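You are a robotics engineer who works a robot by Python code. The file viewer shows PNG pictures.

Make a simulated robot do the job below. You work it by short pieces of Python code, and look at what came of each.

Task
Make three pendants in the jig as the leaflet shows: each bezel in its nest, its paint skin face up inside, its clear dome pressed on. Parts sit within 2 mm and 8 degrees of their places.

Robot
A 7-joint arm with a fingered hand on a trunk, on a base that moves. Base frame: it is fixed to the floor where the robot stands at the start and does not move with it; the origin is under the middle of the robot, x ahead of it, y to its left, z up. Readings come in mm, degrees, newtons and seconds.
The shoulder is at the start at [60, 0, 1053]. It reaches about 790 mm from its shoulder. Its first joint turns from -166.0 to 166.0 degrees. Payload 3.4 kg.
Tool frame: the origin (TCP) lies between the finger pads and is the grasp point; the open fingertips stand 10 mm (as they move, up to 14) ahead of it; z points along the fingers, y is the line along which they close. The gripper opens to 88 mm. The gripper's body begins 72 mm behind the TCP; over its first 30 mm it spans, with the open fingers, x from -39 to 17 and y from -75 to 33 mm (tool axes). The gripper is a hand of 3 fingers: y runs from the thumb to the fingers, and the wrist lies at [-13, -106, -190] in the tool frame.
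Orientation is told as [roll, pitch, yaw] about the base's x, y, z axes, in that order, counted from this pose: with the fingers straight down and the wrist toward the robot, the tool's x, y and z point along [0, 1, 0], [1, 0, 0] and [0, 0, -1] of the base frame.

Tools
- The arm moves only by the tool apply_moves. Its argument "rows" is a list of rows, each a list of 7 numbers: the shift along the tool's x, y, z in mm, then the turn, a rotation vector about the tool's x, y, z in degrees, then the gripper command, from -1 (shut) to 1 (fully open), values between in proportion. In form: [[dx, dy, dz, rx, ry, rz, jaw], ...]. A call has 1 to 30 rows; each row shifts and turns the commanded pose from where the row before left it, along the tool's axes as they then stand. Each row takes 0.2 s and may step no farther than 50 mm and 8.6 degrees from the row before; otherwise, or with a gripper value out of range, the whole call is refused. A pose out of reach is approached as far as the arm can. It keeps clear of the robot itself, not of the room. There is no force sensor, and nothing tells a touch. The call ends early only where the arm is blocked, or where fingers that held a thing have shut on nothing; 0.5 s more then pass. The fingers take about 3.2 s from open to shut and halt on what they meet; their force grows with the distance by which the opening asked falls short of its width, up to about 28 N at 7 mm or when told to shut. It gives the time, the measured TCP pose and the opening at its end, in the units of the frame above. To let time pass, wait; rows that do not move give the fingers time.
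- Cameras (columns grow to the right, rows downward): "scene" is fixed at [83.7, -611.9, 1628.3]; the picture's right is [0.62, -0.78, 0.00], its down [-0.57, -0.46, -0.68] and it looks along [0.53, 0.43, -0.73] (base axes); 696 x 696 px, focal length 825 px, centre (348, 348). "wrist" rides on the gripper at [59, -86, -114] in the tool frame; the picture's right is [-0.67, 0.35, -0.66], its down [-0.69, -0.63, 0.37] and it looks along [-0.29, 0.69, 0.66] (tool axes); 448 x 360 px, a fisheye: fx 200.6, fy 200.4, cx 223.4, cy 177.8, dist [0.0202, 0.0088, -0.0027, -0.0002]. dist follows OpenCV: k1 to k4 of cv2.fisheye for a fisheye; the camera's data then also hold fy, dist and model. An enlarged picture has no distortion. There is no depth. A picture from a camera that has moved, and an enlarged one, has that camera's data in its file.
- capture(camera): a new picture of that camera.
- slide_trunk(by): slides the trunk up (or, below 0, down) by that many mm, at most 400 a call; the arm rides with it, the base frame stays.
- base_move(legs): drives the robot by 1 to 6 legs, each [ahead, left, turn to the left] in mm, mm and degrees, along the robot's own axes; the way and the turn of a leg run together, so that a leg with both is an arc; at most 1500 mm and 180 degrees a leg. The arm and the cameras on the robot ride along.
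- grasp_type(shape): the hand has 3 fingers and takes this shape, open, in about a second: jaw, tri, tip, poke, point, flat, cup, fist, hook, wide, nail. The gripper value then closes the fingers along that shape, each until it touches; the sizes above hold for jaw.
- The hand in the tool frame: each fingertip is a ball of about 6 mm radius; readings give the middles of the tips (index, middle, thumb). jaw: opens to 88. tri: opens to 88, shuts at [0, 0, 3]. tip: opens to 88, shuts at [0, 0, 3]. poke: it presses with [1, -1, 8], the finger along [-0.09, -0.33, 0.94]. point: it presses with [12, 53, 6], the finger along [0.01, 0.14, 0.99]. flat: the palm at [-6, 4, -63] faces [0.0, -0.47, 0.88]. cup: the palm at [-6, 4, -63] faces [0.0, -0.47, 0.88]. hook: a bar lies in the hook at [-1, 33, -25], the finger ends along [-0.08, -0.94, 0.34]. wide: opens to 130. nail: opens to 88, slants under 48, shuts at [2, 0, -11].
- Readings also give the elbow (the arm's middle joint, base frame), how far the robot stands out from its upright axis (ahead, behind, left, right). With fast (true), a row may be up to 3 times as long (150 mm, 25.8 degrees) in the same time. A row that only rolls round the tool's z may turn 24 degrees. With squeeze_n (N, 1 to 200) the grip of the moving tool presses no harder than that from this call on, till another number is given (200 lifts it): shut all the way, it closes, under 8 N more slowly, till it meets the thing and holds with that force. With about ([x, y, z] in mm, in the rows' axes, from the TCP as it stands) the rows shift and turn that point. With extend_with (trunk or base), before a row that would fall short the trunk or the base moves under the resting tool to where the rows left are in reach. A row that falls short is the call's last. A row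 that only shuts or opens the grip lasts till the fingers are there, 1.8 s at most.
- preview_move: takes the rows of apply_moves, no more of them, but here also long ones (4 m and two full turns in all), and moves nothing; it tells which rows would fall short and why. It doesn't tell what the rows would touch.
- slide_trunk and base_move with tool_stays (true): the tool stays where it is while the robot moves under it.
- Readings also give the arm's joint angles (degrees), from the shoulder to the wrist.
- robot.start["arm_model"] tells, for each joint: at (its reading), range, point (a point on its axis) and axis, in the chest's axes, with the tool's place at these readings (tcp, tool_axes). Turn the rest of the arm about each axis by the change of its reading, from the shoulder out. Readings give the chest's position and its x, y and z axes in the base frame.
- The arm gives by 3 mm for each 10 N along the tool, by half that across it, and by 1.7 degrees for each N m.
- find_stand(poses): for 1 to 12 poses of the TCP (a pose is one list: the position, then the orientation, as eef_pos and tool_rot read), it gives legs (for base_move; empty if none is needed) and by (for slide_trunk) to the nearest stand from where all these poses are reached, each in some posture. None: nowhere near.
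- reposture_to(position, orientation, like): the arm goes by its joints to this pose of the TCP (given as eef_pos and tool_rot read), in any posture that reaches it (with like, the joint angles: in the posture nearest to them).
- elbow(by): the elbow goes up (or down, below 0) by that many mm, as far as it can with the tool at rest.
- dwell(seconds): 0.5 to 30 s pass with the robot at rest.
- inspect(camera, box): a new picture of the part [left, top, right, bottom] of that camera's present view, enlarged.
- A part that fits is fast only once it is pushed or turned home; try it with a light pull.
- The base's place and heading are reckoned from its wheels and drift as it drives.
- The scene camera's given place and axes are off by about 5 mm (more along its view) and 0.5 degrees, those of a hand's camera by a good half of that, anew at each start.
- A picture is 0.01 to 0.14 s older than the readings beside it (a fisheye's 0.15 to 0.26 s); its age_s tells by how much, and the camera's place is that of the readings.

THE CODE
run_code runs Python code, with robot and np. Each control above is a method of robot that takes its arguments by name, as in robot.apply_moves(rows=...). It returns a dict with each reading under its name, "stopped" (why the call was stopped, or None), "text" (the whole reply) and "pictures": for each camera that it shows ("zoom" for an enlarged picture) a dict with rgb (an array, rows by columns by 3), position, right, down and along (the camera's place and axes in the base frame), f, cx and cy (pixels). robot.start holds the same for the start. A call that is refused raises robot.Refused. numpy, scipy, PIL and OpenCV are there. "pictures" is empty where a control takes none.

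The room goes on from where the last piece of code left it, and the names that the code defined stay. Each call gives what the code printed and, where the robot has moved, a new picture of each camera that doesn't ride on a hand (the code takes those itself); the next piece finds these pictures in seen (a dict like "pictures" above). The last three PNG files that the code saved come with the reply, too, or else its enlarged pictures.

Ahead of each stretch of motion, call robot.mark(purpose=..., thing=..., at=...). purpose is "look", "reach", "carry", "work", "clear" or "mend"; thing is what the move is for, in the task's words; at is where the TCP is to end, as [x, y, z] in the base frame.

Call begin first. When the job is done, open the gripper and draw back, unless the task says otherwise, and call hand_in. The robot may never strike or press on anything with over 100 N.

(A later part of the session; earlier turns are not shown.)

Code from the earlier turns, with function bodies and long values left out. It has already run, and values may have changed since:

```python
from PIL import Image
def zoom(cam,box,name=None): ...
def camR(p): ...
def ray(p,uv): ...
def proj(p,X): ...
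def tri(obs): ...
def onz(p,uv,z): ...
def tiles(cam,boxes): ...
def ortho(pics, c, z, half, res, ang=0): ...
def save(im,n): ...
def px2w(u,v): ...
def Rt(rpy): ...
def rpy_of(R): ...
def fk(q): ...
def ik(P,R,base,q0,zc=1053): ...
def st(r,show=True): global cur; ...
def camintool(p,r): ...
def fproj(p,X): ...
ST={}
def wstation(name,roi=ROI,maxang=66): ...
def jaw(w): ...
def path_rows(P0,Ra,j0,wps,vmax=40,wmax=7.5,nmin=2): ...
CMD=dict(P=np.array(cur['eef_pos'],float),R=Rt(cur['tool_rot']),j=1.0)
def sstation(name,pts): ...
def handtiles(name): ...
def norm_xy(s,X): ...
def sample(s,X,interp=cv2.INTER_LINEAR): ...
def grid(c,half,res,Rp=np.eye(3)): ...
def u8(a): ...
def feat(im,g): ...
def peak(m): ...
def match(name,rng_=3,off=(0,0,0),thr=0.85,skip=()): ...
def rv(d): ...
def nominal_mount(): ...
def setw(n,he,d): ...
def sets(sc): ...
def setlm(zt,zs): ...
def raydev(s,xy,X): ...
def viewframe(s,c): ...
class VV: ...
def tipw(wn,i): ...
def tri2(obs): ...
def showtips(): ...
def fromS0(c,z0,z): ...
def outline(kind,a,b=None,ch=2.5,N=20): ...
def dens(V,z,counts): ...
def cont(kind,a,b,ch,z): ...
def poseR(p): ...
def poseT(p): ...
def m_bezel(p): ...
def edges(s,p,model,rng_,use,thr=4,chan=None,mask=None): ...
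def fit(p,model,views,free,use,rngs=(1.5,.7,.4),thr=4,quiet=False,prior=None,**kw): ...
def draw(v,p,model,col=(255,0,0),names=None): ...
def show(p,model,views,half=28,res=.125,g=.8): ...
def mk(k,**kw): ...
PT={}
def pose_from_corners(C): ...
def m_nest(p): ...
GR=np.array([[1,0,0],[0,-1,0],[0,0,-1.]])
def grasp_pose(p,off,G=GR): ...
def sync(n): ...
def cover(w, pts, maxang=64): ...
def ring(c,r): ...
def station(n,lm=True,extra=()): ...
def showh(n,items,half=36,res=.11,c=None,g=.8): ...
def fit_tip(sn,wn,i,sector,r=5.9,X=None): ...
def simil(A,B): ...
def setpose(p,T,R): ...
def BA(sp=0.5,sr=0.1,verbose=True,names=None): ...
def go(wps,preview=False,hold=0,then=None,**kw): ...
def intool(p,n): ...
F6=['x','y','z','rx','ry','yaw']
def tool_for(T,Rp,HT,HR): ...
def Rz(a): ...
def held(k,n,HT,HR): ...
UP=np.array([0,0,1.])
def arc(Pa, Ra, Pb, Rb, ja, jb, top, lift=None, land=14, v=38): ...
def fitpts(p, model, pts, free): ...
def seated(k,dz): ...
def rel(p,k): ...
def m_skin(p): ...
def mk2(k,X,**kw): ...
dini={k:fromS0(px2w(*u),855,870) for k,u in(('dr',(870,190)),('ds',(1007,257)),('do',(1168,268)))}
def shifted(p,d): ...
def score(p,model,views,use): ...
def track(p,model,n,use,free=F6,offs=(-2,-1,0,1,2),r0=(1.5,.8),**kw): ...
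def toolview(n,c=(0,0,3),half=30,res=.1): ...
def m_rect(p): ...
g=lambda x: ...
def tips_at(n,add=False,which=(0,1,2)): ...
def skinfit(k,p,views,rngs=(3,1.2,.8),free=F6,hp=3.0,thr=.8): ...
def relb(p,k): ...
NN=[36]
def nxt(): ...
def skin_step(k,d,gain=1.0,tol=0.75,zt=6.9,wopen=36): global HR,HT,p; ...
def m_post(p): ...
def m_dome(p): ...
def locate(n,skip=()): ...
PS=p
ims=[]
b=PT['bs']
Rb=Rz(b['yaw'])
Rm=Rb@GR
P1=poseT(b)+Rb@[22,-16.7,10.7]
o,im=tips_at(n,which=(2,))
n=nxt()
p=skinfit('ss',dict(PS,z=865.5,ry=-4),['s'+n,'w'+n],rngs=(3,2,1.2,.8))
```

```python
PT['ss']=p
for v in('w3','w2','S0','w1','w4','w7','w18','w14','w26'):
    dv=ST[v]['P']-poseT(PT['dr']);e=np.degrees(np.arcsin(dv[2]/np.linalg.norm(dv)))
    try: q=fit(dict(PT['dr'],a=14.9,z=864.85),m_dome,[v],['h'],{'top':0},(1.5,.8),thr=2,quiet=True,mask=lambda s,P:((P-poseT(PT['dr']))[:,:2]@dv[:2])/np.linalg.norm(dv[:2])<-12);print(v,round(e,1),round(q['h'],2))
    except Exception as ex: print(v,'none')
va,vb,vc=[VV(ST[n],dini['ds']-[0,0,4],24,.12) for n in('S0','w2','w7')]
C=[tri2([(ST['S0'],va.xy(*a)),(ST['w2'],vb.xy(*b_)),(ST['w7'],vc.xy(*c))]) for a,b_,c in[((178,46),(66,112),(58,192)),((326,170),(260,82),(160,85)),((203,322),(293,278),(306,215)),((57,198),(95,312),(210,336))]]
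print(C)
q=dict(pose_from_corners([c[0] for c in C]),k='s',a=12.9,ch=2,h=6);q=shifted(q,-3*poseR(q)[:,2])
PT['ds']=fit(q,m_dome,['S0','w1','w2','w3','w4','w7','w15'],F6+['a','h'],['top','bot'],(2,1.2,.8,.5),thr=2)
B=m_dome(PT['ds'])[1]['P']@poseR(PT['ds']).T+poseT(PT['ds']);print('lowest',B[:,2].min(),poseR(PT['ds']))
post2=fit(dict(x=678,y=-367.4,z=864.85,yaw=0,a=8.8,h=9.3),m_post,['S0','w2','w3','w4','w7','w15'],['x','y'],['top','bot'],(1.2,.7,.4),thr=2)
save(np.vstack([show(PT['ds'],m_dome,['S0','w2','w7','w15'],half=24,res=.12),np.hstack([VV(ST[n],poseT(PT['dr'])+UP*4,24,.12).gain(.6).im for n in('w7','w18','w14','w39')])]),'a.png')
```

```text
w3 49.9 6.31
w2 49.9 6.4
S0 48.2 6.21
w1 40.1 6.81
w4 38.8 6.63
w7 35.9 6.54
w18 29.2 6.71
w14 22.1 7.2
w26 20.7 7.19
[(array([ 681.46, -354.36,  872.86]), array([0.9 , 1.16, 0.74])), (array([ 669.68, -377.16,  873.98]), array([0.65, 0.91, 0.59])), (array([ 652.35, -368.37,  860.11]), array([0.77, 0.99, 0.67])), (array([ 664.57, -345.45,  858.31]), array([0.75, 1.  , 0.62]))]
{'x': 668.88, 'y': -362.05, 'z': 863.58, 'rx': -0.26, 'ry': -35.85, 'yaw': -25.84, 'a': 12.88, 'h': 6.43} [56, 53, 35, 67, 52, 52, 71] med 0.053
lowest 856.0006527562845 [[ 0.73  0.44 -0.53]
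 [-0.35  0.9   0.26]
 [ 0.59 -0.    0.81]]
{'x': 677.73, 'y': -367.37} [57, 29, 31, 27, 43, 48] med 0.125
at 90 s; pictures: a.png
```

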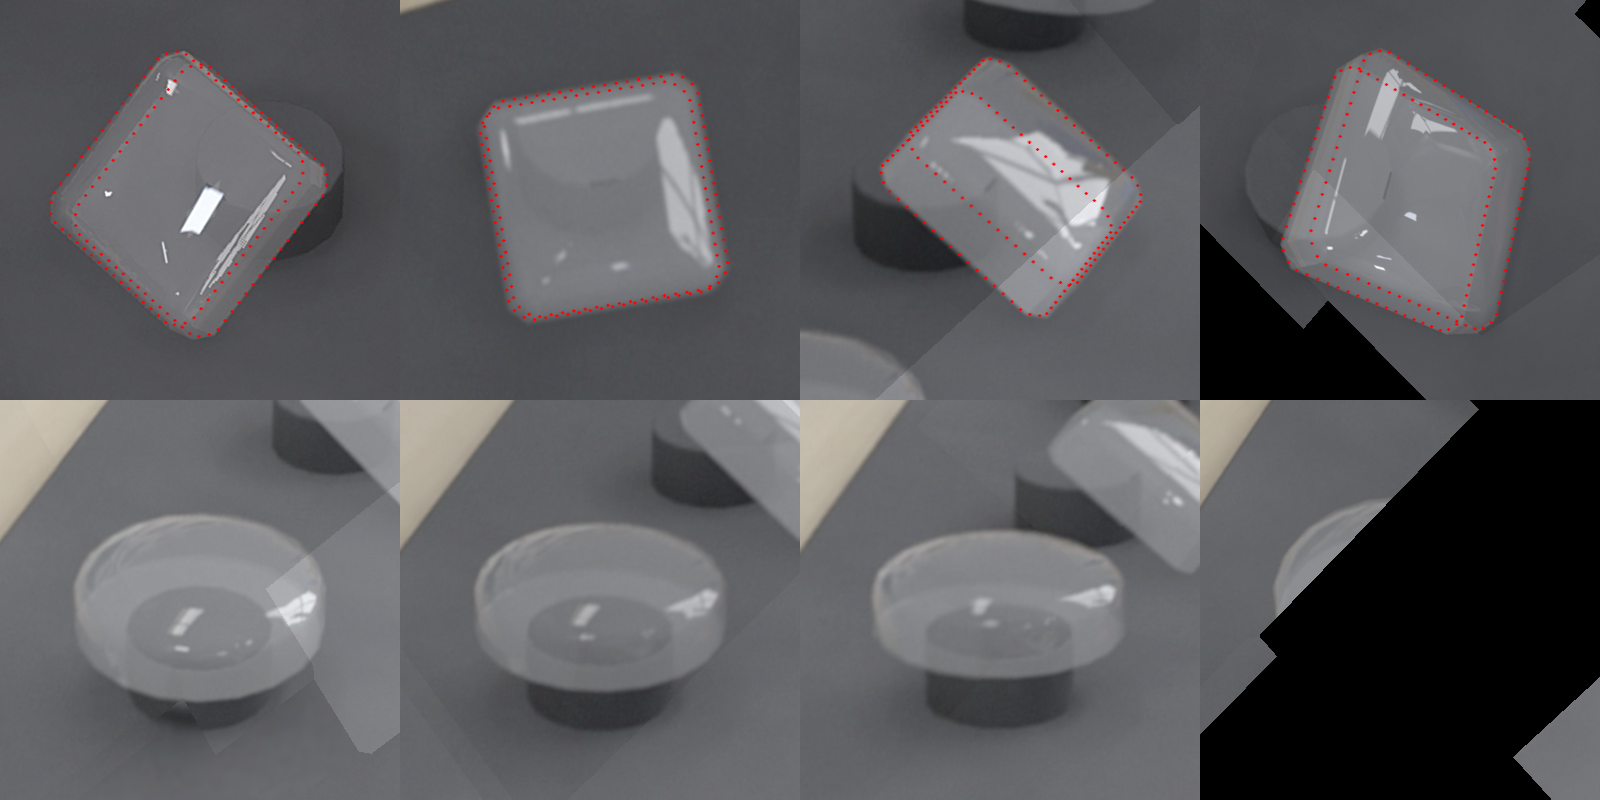

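```python
VD=['S0','w2','w3','w4','w5','w7']
c=[]
for y in(-32,-26,-20):
    q=fit(dict(PT['dr'],yaw=y),m_dome,VD,['x','y','z','a','h','yaw'],['top','bot'],(.5,.4),thr=2);c.append((score(q,m_dome,VD,['top','bot']).sum(),q))
PT['dr']=max(c,key=lambda t:t[0])[1];print([t[0] for t in c])
sync('w'+str(NN[0]))
k18=round((-78+90-PT['dr']['yaw'])/18);Gd=Rz(18*k18)@GR
OFFD=(-1.8,-1.0,3.0+4.4)
Pg,Rg=grasp_pose(PT['dr'],OFFD,Gd);print(Pg,rpy_of(Rg))
robot.mark(purpose='reach',thing='round clear dome',at=list(map(float,Pg)))
wp=arc(CMD['P'],CMD['R'],Pg+[-0.5,1.5,0],Rg,jaw(28),jaw(42),903,lift=UP*9,land=16)
go(wp,preview=True);go(wp,hold=4)
n=nxt();station(n);locate(n)
t,_=intool(PT['dr'],n)
save(showh(n,[(PT['dr'],m_dome)],half=38,res=.1),'a.png')
```

```text
{'x': 692.82, 'y': -307.02, 'z': 864.75, 'a': 14.78, 'h': 6.62, 'yaw': -32.29} [72, 72, 71, 63, 62, 72] med 0.056
{'x': 692.81, 'y': -307.01, 'z': 864.75, 'a': 14.76, 'h': 6.63, 'yaw': -28.43} [72, 72, 71, 63, 63, 70] med 0.066
{'x': 692.81, 'y': -307.03, 'z': 864.74, 'a': 14.76, 'h': 6.63, 'yaw': -17.14} [72, 72, 70, 61, 60, 70] med 0.062
[np.float32(2907.9192), np.float32(2942.197), np.float32(2869.6833)]
[ 694.73 -307.77  872.15] [  0.     0.   -82.43]
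every row is in reach
fingertips at the last pose, as now bent (base frame): [[701.0, -325.0, 869.0], [687.0, -327.0, 869.0], [691.0, -289.0, 869.0]]
t 92.7 pos [693.7, -307.7, 870.2] rot [-0.1, 0.1, -82.7] w 41.3 tips [[4.7, 25.9, 3.3], [-9.1, 28.0, 3.1], [-1.0, -28.1, 2.6]] q [131.0, -56.4, 113.6, 103.9, 27.7, 33.5, 50.5] stopped None
tiles 13 tool by cam [ 693.15 -306.65  870.54] [ -0.13   0.07 -82.71] cmd [ 694.23 -306.27  872.15] [  0.     0.   -82.43]
locate w49 [ 1.02 -0.1  -0.29  0.05 -0.08  0.04] 7 rms 0.038 tool [ 694.18 -306.75  870.25] [ -0.04   0.1  -82.67] err [-0.05 -0.48 -1.9 ]
in tool [-1.38  0.1   5.5 ] [-0.08  0.07 35.76]
at 93 s; pictures: scene, a.png
```

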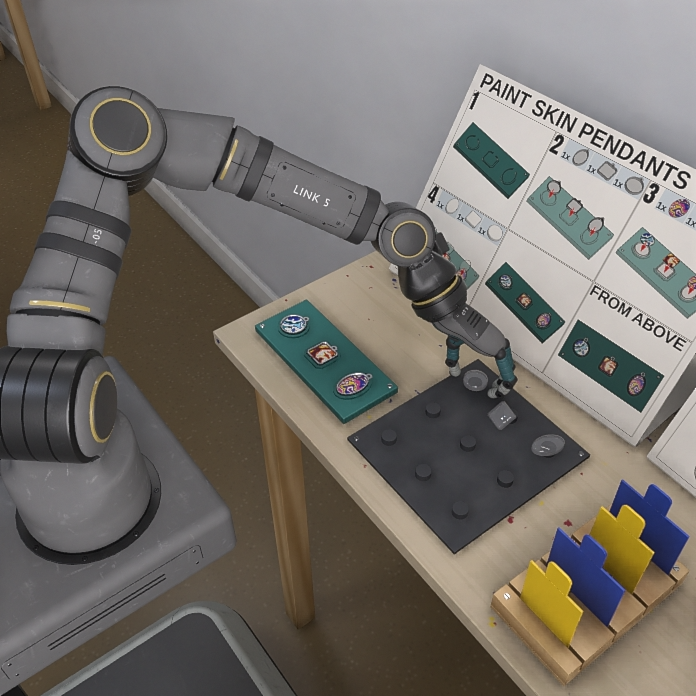

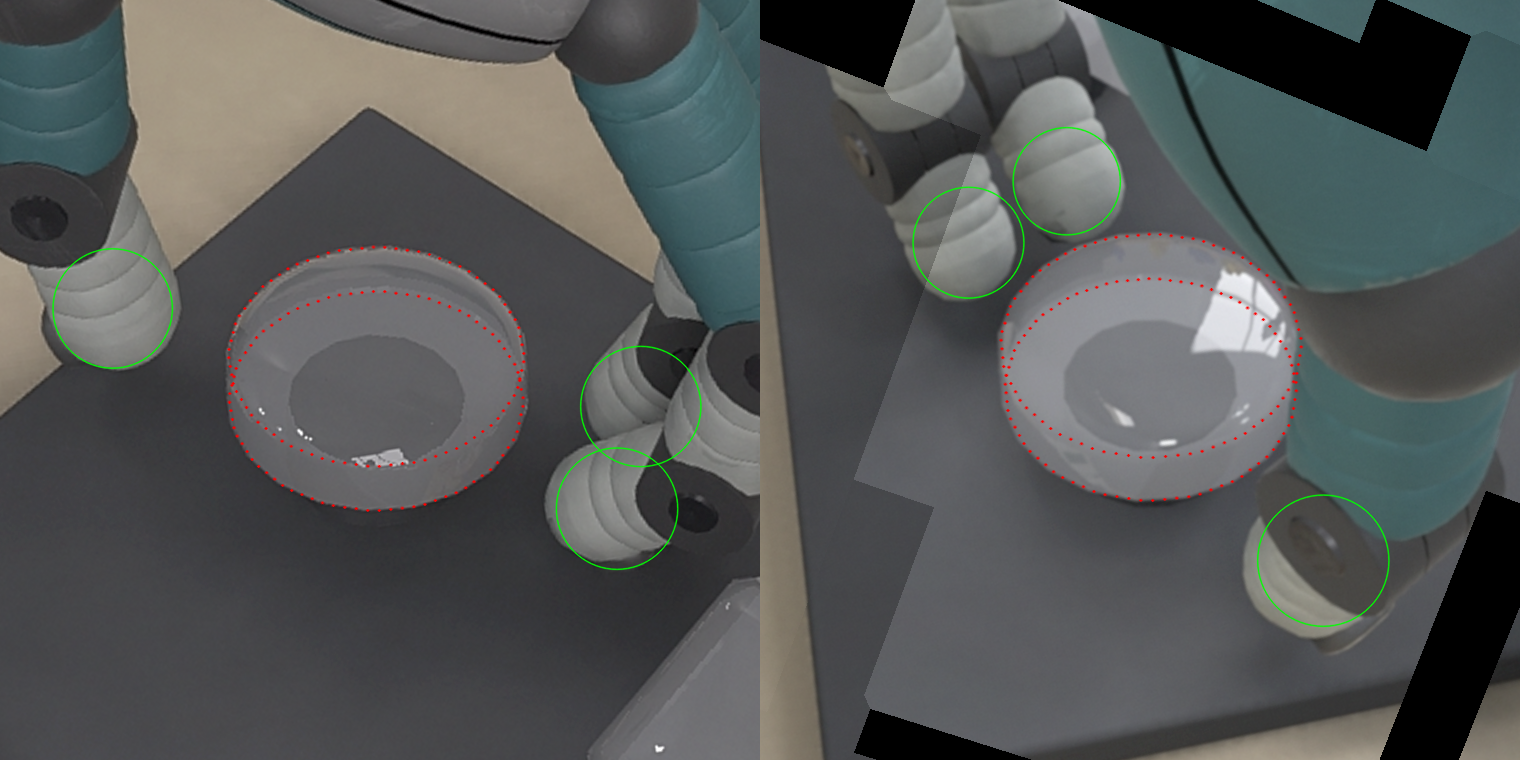

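```python
go([(CMD['P']+CMD['R']@[0.2,0.6,-1.7],CMD['R'],CMD['j'])],then=jaw(20),hold=4,nmin=2,squeeze_n=2)
n=nxt();station(n);locate(n)
UD={'top':0,'bot':0}
p=track(PT['dr'],m_dome,n,{'top':-1,'bot':-1},free=['x','y','z','rx','ry'],offs=(-1,0,1),thr=3);HT,HR=intool(p,n)
print([poseR(p).T@(tipw('w'+n,i)-poseT(p)) for i in range(3)])
save(showh(n,[(p,m_dome)],half=32,res=.085),'a.png')
```

```text
t 95.2 pos [693.1, -305.8, 873.4] rot [-0.1, 0.1, -82.7] w 25.6 tips [[4.7, 17.3, 3.1], [-8.9, 18.6, 3.4], [-0.4, -20.0, 2.9]] q [130.9, -56.2, 113.2, 103.7, 27.5, 34.0, 50.4] stopped None
tiles 13 tool by cam [ 694.19 -307.12  874.7 ] [ -0.13   0.09 -82.69] cmd [ 694.51 -306.84  873.85] [  0.     0.   -82.43]
locate w50 [ 0.44 -0.2  -0.98  0.01 -0.04  0.02] 7 rms 0.037 tool [ 694.63 -307.32  873.72] [ -0.09   0.09 -82.67] err [ 0.12 -0.48 -0.13]
[680, 881, 760]
{'x': 692.14, 'y': -307.37, 'z': 864.83, 'rx': 0.35, 'ry': 0.37} [57, 46] med 0.058
in tool [-2.46 -0.25  8.89] [ 0.39 -0.13 35.76]
[array([ 16.04, -10.03,   5.92]), array([  5.77, -19.03,   5.63]), array([-9.89, 17.26,  5.85])]
at 95 s; pictures: scene, a.png
```

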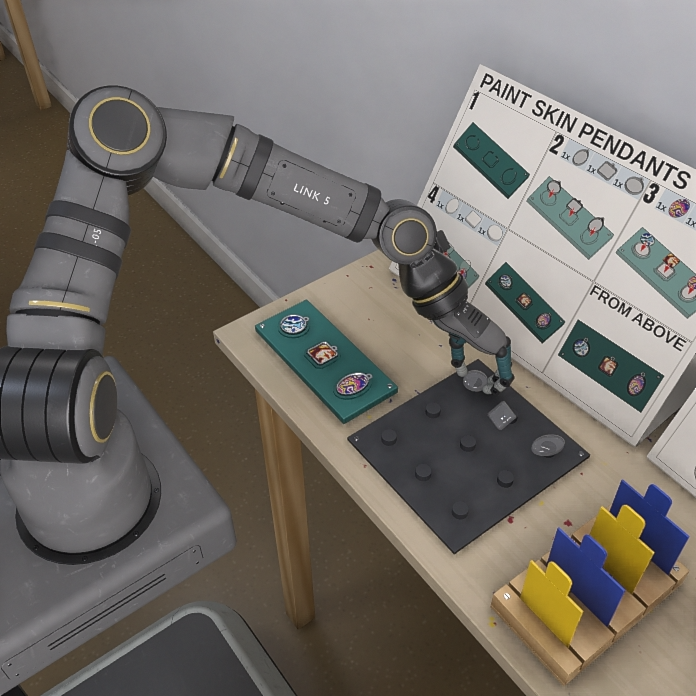

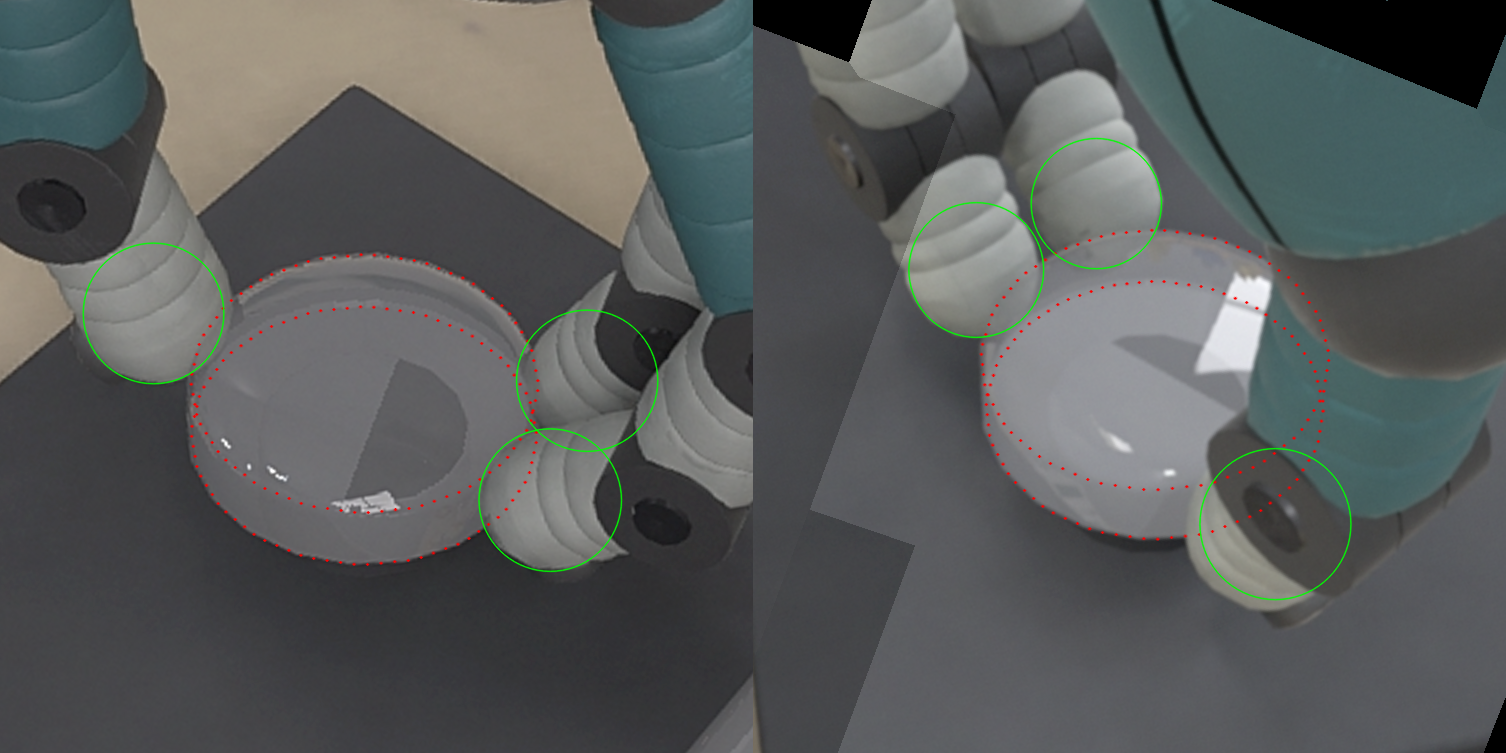

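```python
Pn,Rn=tool_for(poseT(PT['br']),Rz(PT['br']['yaw']),HT,HR);n0=n
robot.mark(purpose='carry',thing='round clear dome',at=list(map(float,Pn)))
go([(CMD['P']+UP*4,CMD['R'],CMD['j'],5)],hold=5)
n=nxt();station(n);locate(n)
p=track(held('dr',n,HT,HR),m_dome,n,{'top':-1,'bot':-1},free=['x','y','z','rx','ry'],offs=(-1,0,1),thr=3);intool(p,n)
save(showh(n,[(p,m_dome)],half=32,res=.1),'a.png')
a,b=[toolview(k,(0,0,6)).mean(-1) for k in(n0,n)];save(u8(np.stack([a,b,b],-1)*1.3),'b.png')
```

```text
t 96.7 pos [693.5, -307.3, 877.7] rot [-0.1, 0.1, -82.7] w 25.6 tips [[4.7, 17.3, 3.1], [-8.9, 18.6, 3.4], [-0.4, -20.0, 2.9]] q [130.7, -55.8, 112.8, 103.6, 27.3, 34.3, 50.3] stopped None
tiles 13 tool by cam [ 694.77 -307.79  878.23] [ -0.06   0.02 -82.74] cmd [ 694.51 -306.84  877.85] [  0.     0.   -82.43]
locate w51 [-0.13  0.41 -1.03  0.07  0.01  0.09] 7 rms 0.03 tool [ 694.64 -307.38  877.2 ] [ -0.06   0.09 -82.65] err [ 0.13 -0.54 -0.65]
[589, 855, 580]
{'x': 692.09, 'y': -307.54, 'z': 868.23, 'rx': -0.12, 'ry': 0.7} [57, 47] med 0.071
in tool [-2.54 -0.16  8.97] [ 0.03 -0.62 35.75]
at 97 s; pictures: scene, a.png, b.png
```

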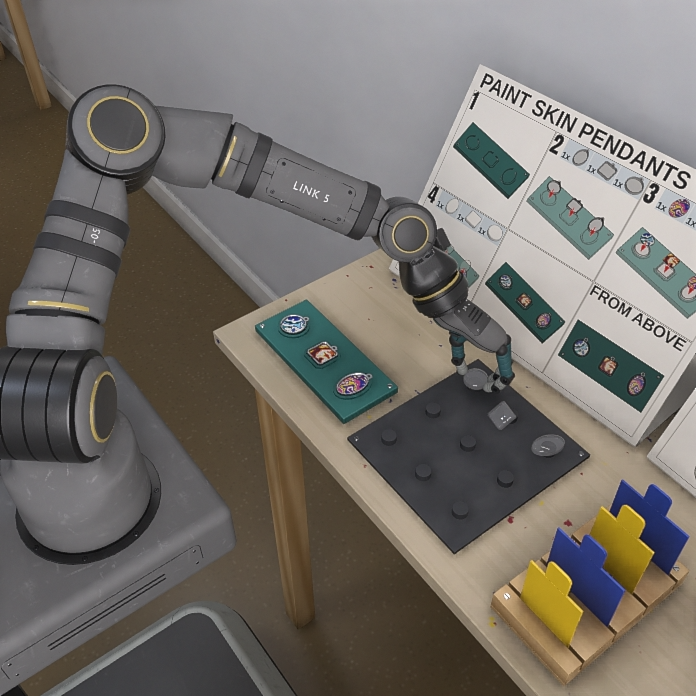

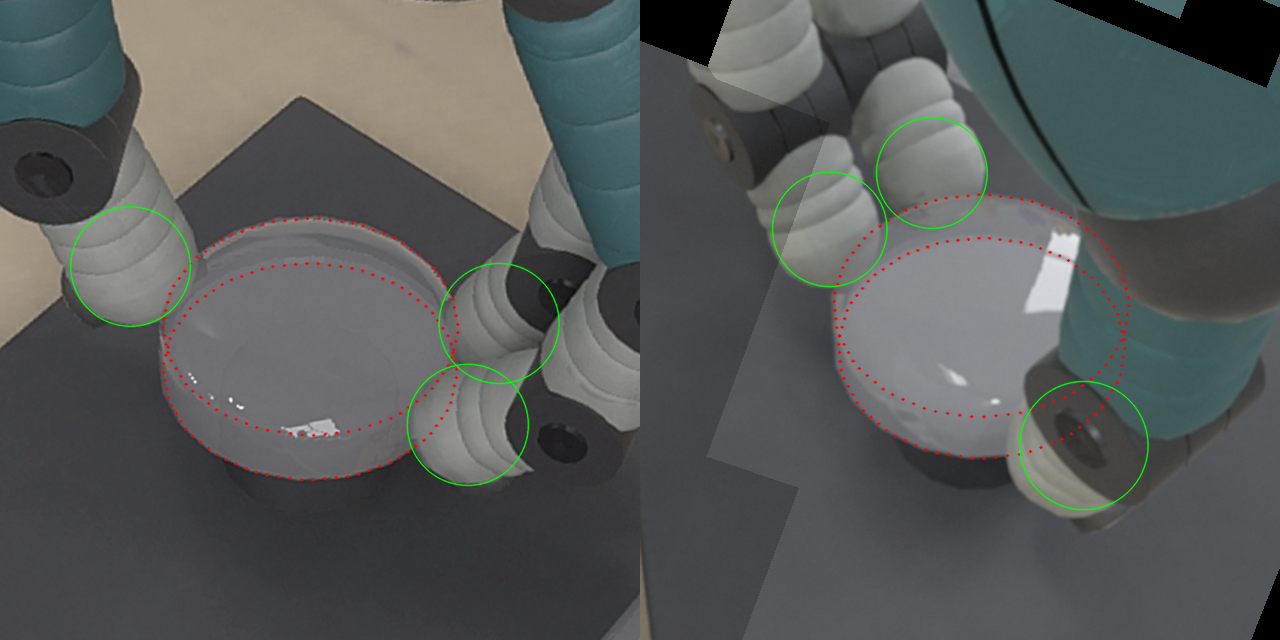

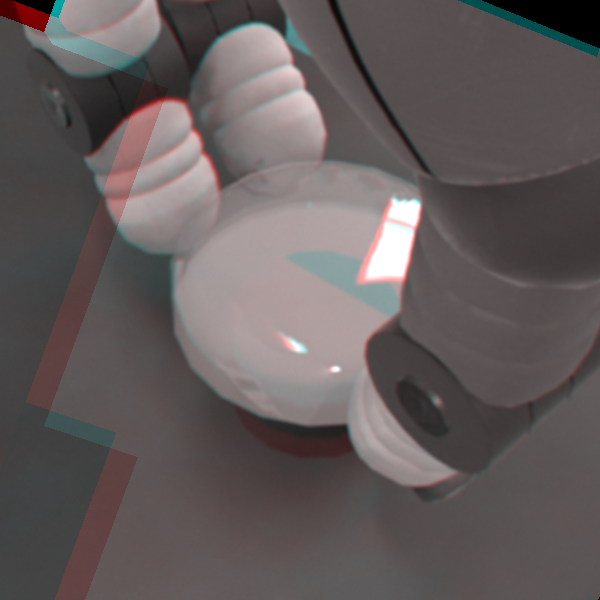

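```python
HT,HR=intool(p,n)
def m_circ(p):
    B,N=dens(outline('r',p['a'],N=240),0,[1]);return [dict(P=B+[0,0,p['h']],N=N,pol=-1,name='top',vis='far'),dict(P=B,N=N,pol=-1,name='bot',vis='near')]
def phase(q,views):
    from scipy.ndimage import uniform_filter1d as uf
    for v in views:
        E=edges(ST[v],q,m_circ,.6,['top','bot'],2);out=[]
        for ci in(0,1):
            X=np.array([poseR(q).T@(e[2]-poseT(q)) for e in E if e[0]==ci]);D=np.array([poseR(q).T@e[3] for e in E if e[0]==ci])
            Y=X+D*(((q['h'] if ci==0 else 0)-X[:,2])/D[:,2])[:,None];r=np.hypot(Y[:,0],Y[:,1]);th=np.arctan2(Y[:,1],Y[:,0]);r=np.clip(r-uf(r,13,mode='nearest'),-.2,.2)
            c=(r*np.exp(20j*th)).mean();out.append((round(abs(c),3),round((q['yaw']+np.degrees(np.angle(c))/20),1)))
        print(v,out)
phase(PT['dr'],['S0','s49','w49','w4','w3']);phase(p,['s'+n,'w'+n])
```

```text
in tool [-2.54 -0.16  8.97] [ 0.03 -0.62 35.75]
S0 [(np.float64(0.02), np.float64(-31.6)), (np.float64(0.034), np.float64(-31.7))]
s49 [(np.float64(0.033), np.float64(-31.5)), (np.float64(0.034), np.float64(-31.6))]
w49 [(np.float64(0.019), np.float64(-31.4)), (np.float64(0.032), np.float64(-32.7))]
w4 [(np.float64(0.02), np.float64(-33.6)), (np.float64(0.014), np.float64(-32.1))]
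w3 [(np.float64(0.027), np.float64(-34.8)), (np.float64(0.036), np.float64(-32.0))]
s51 [(np.float64(0.019), np.float64(-30.2)), (np.float64(0.033), np.float64(-32.1))]
w51 [(np.float64(0.022), np.float64(-30.6)), (np.float64(0.035), np.float64(-32.9))]
at 97 s; pictures: none, as the robot has not moved
```

```python
p=setpose(p,poseT(p),poseR(p)@Rz(-13.8-p['yaw']));HT,HR=intool(p,n);sync('w'+n)
Pn,Rn=tool_for(poseT(PT['br'])+UP*5,Rz(PT['br']['yaw']),HT,HR)
go(arc(CMD['P'],CMD['R'],Pn+[1,-1.8,0],Rn,CMD['j'],CMD['j'],907,lift=UP*10,land=9,v=32),hold=4)
n=nxt();station(n,extra=[poseT(PT['br'])]);locate(n)
p0=held('dr',n,HT,HR);d=relb(p0,'dr')
p=track(p0,m_dome,n,UD,free=['x','y','z'],offs=(0,),r0=None,thr=3);intool(p,n);relb(p,'dr')
save(showh(n,[(p0,m_dome),(PT['br'],m_bezel,(255,255,0),['rim','loop'])],half=34,res=.09),'a.png')
```

```text
in tool [-2.54 -0.16  8.97] [ 0.11 -0.61 21.15]
t 99.8 pos [629.5, -65.3, 880.4] rot [0.4, -0.5, -82.6] w 25.6 tips [[4.7, 17.3, 3.1], [-8.9, 18.6, 3.4], [-0.4, -20.0, 2.9]] q [79.9, -59.3, 101.5, 118.9, 26.2, 51.8, 79.4] stopped None
tiles 11 tool by cam [628.93 -67.5  881.97] [  0.53  -0.47 -82.5 ] cmd [629.66 -66.31 881.42] [  0.57  -0.22 -82.83]
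locate w52 [-0.34  1.95 -1.6   0.01  0.01 -0.01] 13 rms 0.073 tool [628.59 -65.55 880.37] [  0.52  -0.45 -82.51] err [-1.06  0.76 -1.05]
rel bezel (world) [-0.07 -1.09  3.95] rx,ry,dyaw -0.24 -0.04 0.32
[636]
{'x': 626.25, 'y': -65.7, 'z': 871.34} [61, 44] med 0.074
in tool [-2.42 -0.23  9.01] [ 0.11 -0.61 21.15]
rel bezel (world) [ 0.04 -1.    3.91] rx,ry,dyaw -0.24 -0.04 0.32
at 100 s; pictures: scene, a.png
```

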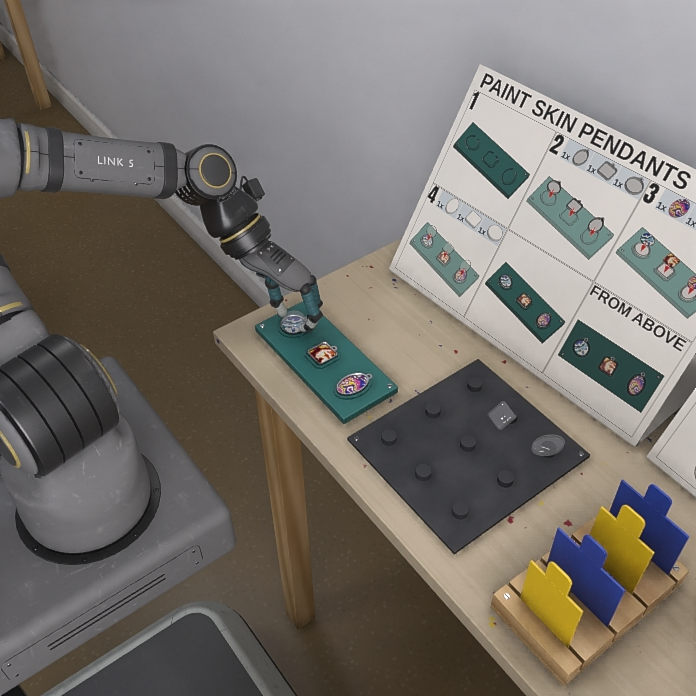

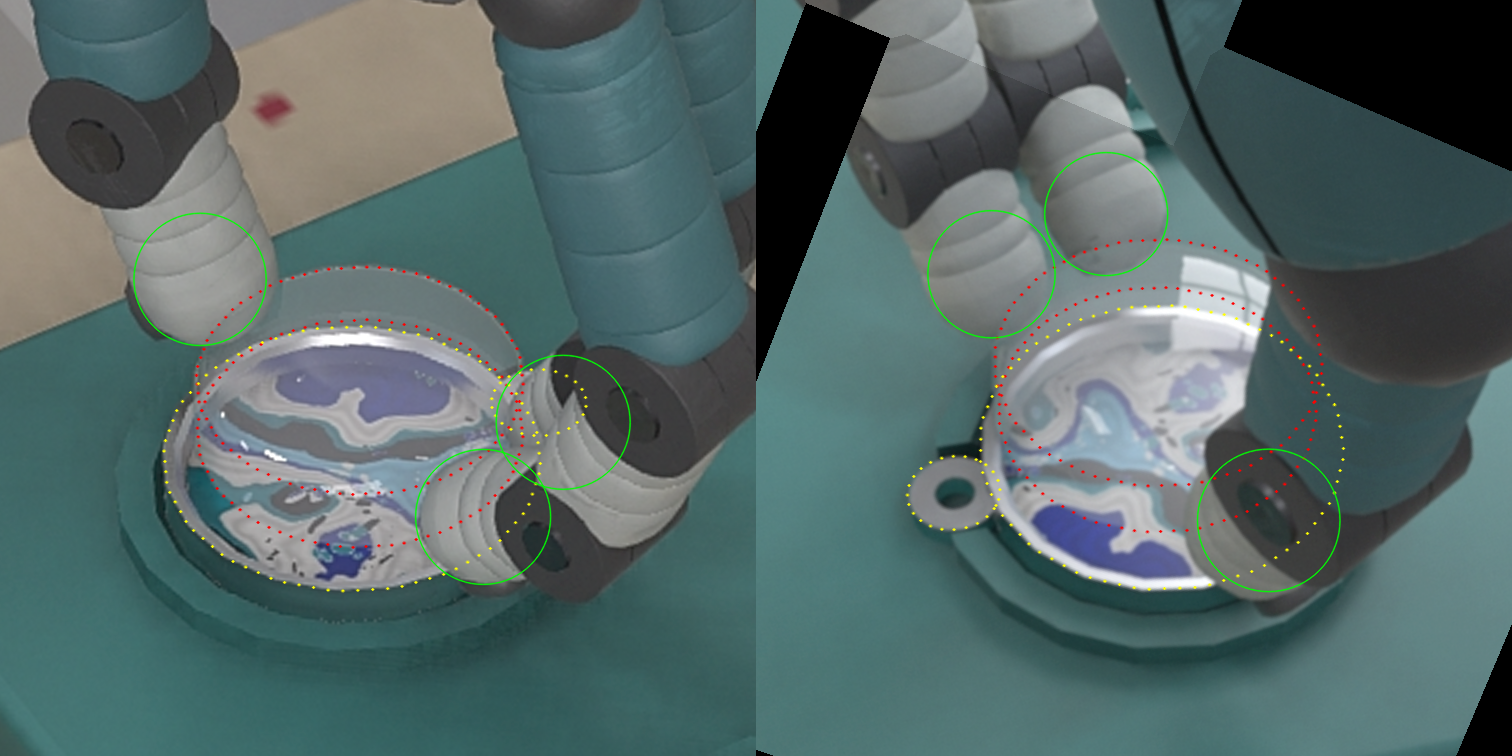

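```python
NAME={'r':'round','o':'oval','s':'square'}
def dome_step(k,d,zt=-0.1,gain=1.):
    global p,n
    b=PT['b'+k[1]]
    go([(CMD['P']+[-gain*d[0],-gain*d[1],(zt-d[2])*gain],CMD['R'],CMD['j'])],hold=3,nmin=1 if abs(zt-d[2])<2 else 2)
    n=nxt();station(n,extra=[poseT(b)]);locate(n)
    b=PT['b'+k[1]]=fit(b,m_bezel,['s'+n,'w'+n],['x','y','yaw'],['rim','loop'],(.6,.4))
    p=held(k,n,HT,HR);d=relb(p,k)
    q=track(p,m_dome,n,UD,free=['x','y','z'],offs=(0,),r0=None,thr=3);relb(q,k)
    save(showh(n,[(p,m_dome),(b,m_bezel,(255,255,0),['rim','loop'])],half=32,res=.09),'a.png')
    return d
d=dome_step('dr',d)
```

```text
t 100.9 pos [629.4, -64.7, 877.5] rot [0.4, -0.5, -82.6] w 25.6 tips [[4.7, 17.3, 3.1], [-8.9, 18.6, 3.4], [-0.4, -20.0, 2.9]] q [80.1, -59.6, 102.1, 118.8, 26.5, 51.5, 79.7] stopped None
tiles 10 tool by cam [628.19 -66.49 877.06] [  0.47  -0.49 -82.46] cmd [629.72 -65.22 877.37] [  0.57  -0.22 -82.83]
locate w53 [ 0.5   2.12 -0.31  0.05 -0.02 -0.02] 13 rms 0.055 tool [628.69 -64.37 876.75] [  0.49  -0.45 -82.48] err [-1.03  0.85 -0.62]
{'x': 626.16, 'y': -64.55, 'yaw': -14.14} [57, 46] med 0.051
rel bezel (world) [ 0.08 -0.05  0.33] rx,ry,dyaw -0.24 -0.01 0.51
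[678]
{'x': 626.23, 'y': -64.56, 'z': 867.78} [64, 37] med 0.069
rel bezel (world) [ 0.07 -0.    0.36] rx,ry,dyaw -0.24 -0.01 0.51
at 101 s; pictures: scene, a.png
```

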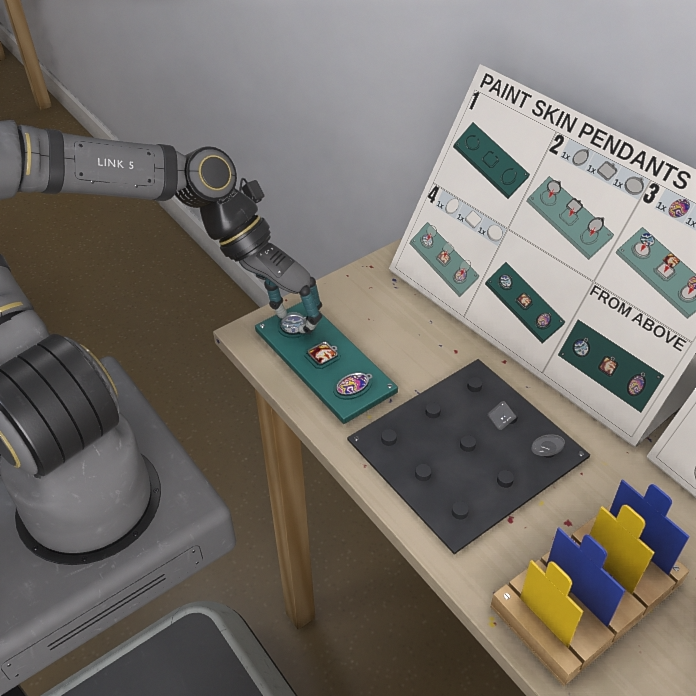

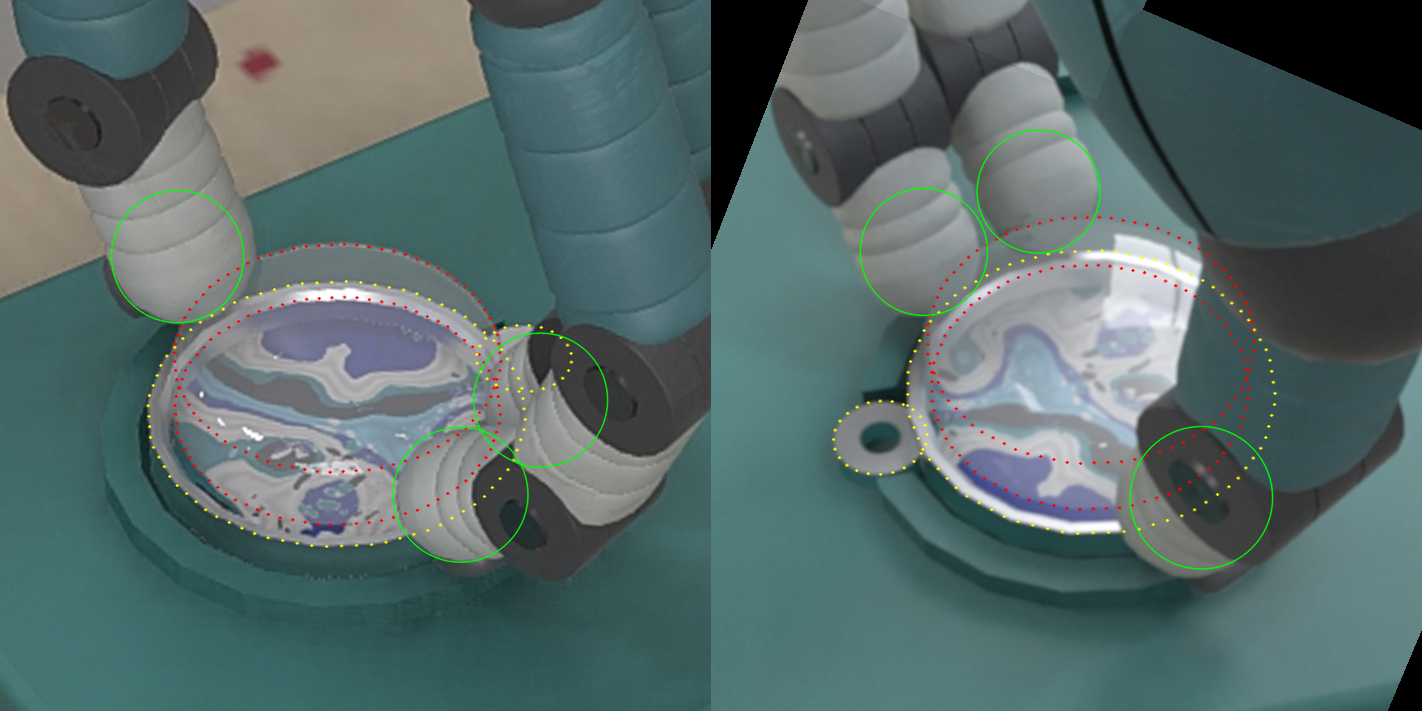

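```python
def dome_depth(k,views,zs=np.arange(-3.6,1.01,.1),quiet=False):
    # height of the dome from its far outline, taken as centred and level in the bezel
    b=PT['b'+k[1]];out=[]
    for v in views:
        s=ST[v];sc=[]
        for z in zs:
            q=dict(PT[k],x=b['x'],y=b['y'],z=b['z']+z,rx=0,ry=0,yaw=b['yaw']);c=m_dome(q)[0]
            P=c['P']@poseR(q).T+poseT(q);N=c['N']@poseR(q).T;vd=s['P']-P;vd/=np.linalg.norm(vd,axis=1)[:,None];ok=(vd*N).sum(1)<-.4
            I=sample(s,np.stack([P-.2*N,P+.2*N])).mean(-1);sc.append(np.clip(I[0]-I[1],-12,12)[ok].mean())
        out.append(np.array(sc))
        if not quiet:
            sc=out[-1];pk=[i for i in range(1,len(zs)-1) if sc[i]>=sc[i-1] and sc[i]>sc[i+1] and sc[i]>1];print(v,[(round(float(zs[i]),1),round(float(sc[i]),1)) for i in pk])
    return zs,out
def inb(k,z): b=PT['b'+k[1]];return dict(PT[k],x=b['x'],y=b['y'],z=b['z']+z,rx=0,ry=0,yaw=b['yaw'])
def plain(n,k,half=26,res=.065): return np.hstack([VV(ST[c+n],poseT(PT['b'+k[1]])+UP*1,half,res).gain(.8).im for c in'sw'])
robot.mark(purpose='clear',thing='round clear dome',at=list(map(float,ST['w'+n]['Pt'])))
go([],then=jaw(40),hold=3)
n=nxt();station(n,extra=[poseT(PT['br'])]);locate(n)
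dome_depth('dr',['s'+n,'w'+n]);NR={'dr':n}
save(plain(n,'dr'),'a.png')
```

```text
t 102.9 pos [629.4, -64.7, 877.6] rot [0.4, -0.5, -82.6] w 37.8 tips [[4.9, 26.3, 4.3], [-8.9, 26.6, 2.0], [-0.2, -26.1, 3.3]] q [80.1, -59.6, 102.1, 118.8, 26.5, 51.5, 79.7] stopped None
tiles 10 tool by cam [628.19 -66.58 877.15] [  0.48  -0.49 -82.47] cmd [629.72 -65.22 877.37] [  0.57  -0.22 -82.83]
locate w54 [ 0.55  2.15 -0.29  0.05 -0.03 -0.03] 13 rms 0.058 tool [628.75 -64.43 876.86] [  0.51  -0.44 -82.49] err [-0.98  0.79 -0.51]
s54 [(-3.4, 2.2), (-1.5, 12.0)]
w54 [(-2.1, 5.4), (-1.5, 5.5)]
at 103 s; pictures: scene, a.png
```

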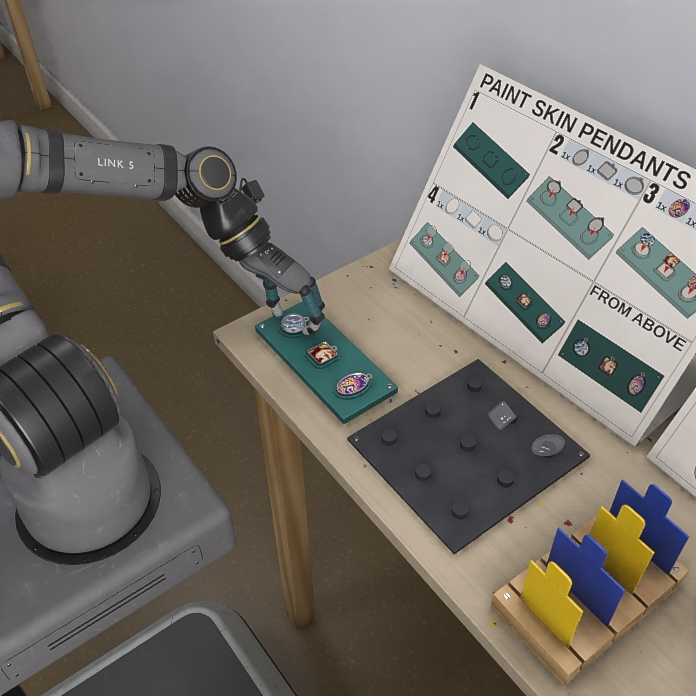

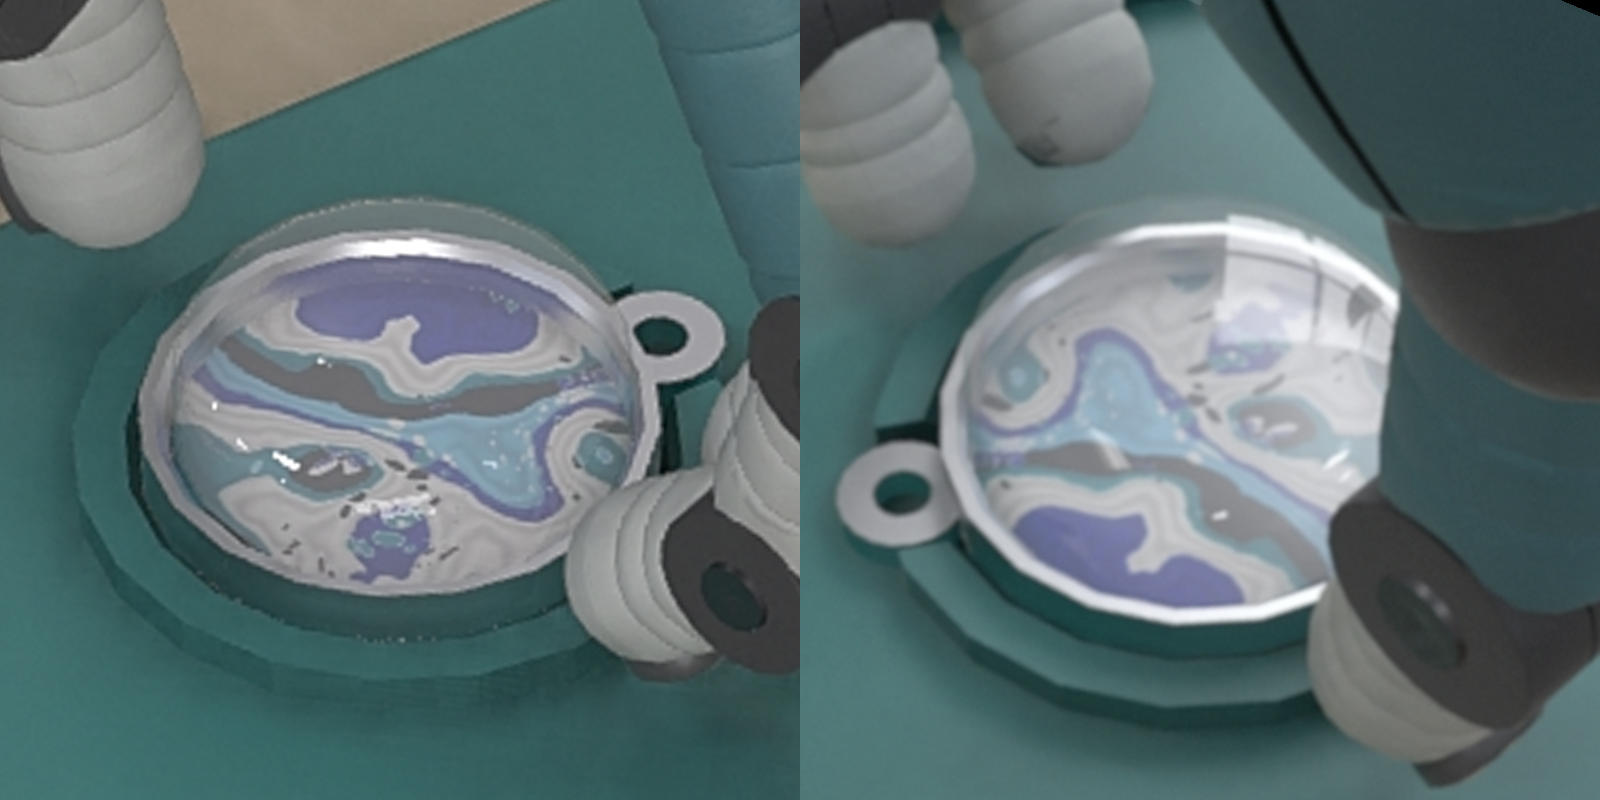

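```python
sync('w'+n)
OFFDS=(-3.6,-0.6,3.0+4.7)
Pg,Rg=grasp_pose(PT['ds'],OFFDS);print(Pg,rpy_of(Rg))
for t in([5.2,25,3],[-9,25,3.2],[0,-25.3,3]):
    X=Pg+Rg@np.array(t,float);print(X,poseR(PT['ds']).T@(X-poseT(PT['ds'])))
wp=arc(CMD['P'],CMD['R'],Pg-Rg[:,2]*12+[-0.5,1.5,0],Rg,jaw(40),jaw(38),918,lift=UP*14,land=-Rg[:,2]*14)
r_=robot.preview_move(rows=path_rows(CMD['P'],CMD['R'],CMD['j'],wp))['text'];print(r_)
if r_.startswith('every'):
    robot.mark(purpose='reach',thing='square clear dome',at=list(map(float,Pg)))
    go(wp,hold=4)
    n=nxt();station(n,extra=[poseT(PT['ds'])]);locate(n)
    t,_=intool(PT['ds'],n)
    save(showh(n,[(PT['ds'],m_dome)],half=40,res=.1,c=poseT(PT['ds'])+UP*6),'a.png')
    Image.fromarray(ST['w'+n]['full']['rgb']).resize((896,720),Image.LANCZOS).save('b.png')
```

```text
[ 667.2  -361.86  871.93] [  35.85   -0.21 -115.99]
[ 661.61 -386.95  872.64] [  8.8 -25.6   4.7]
[ 651.36 -381.99  864.16] [ -5.4 -25.6   4.5]
[ 679.86 -339.9   869.41] [ 3.6 24.7  4.7]
every row is in reach
fingertips at the last pose, as now bent (base frame): [[654.0, -385.0, 882.0], [643.0, -380.0, 875.0], [672.0, -336.0, 880.0]]
t 106.2 pos [658.2, -358.0, 881.1] rot [35.7, -0.3, -116.1] w 37.8 tips [[4.9, 24.9, 3.6], [-8.6, 24.8, 2.6], [-0.2, -26.1, 3.3]] q [123.8, -61.6, 108.1, 120.9, 42.6, 13.7, 84.5] stopped None
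tiles 10 tool by cam [ 660.05 -359.4   882.77] [  35.67   -0.34 -116.  ] cmd [ 660.4  -357.25  881.66] [  35.85   -0.21 -115.99]
locate w55 [-0.1   0.9  -0.85  0.09 -0.07  0.01] 5 rms 0.026 tool [ 659.95 -358.5   881.91] [  35.69   -0.22 -115.99] err [-0.45 -1.25  0.25]
in tool [-2.91 -0.8  20.48] [0.01 0.16 0.01]
at 106 s; pictures: scene, a.png, b.png
```

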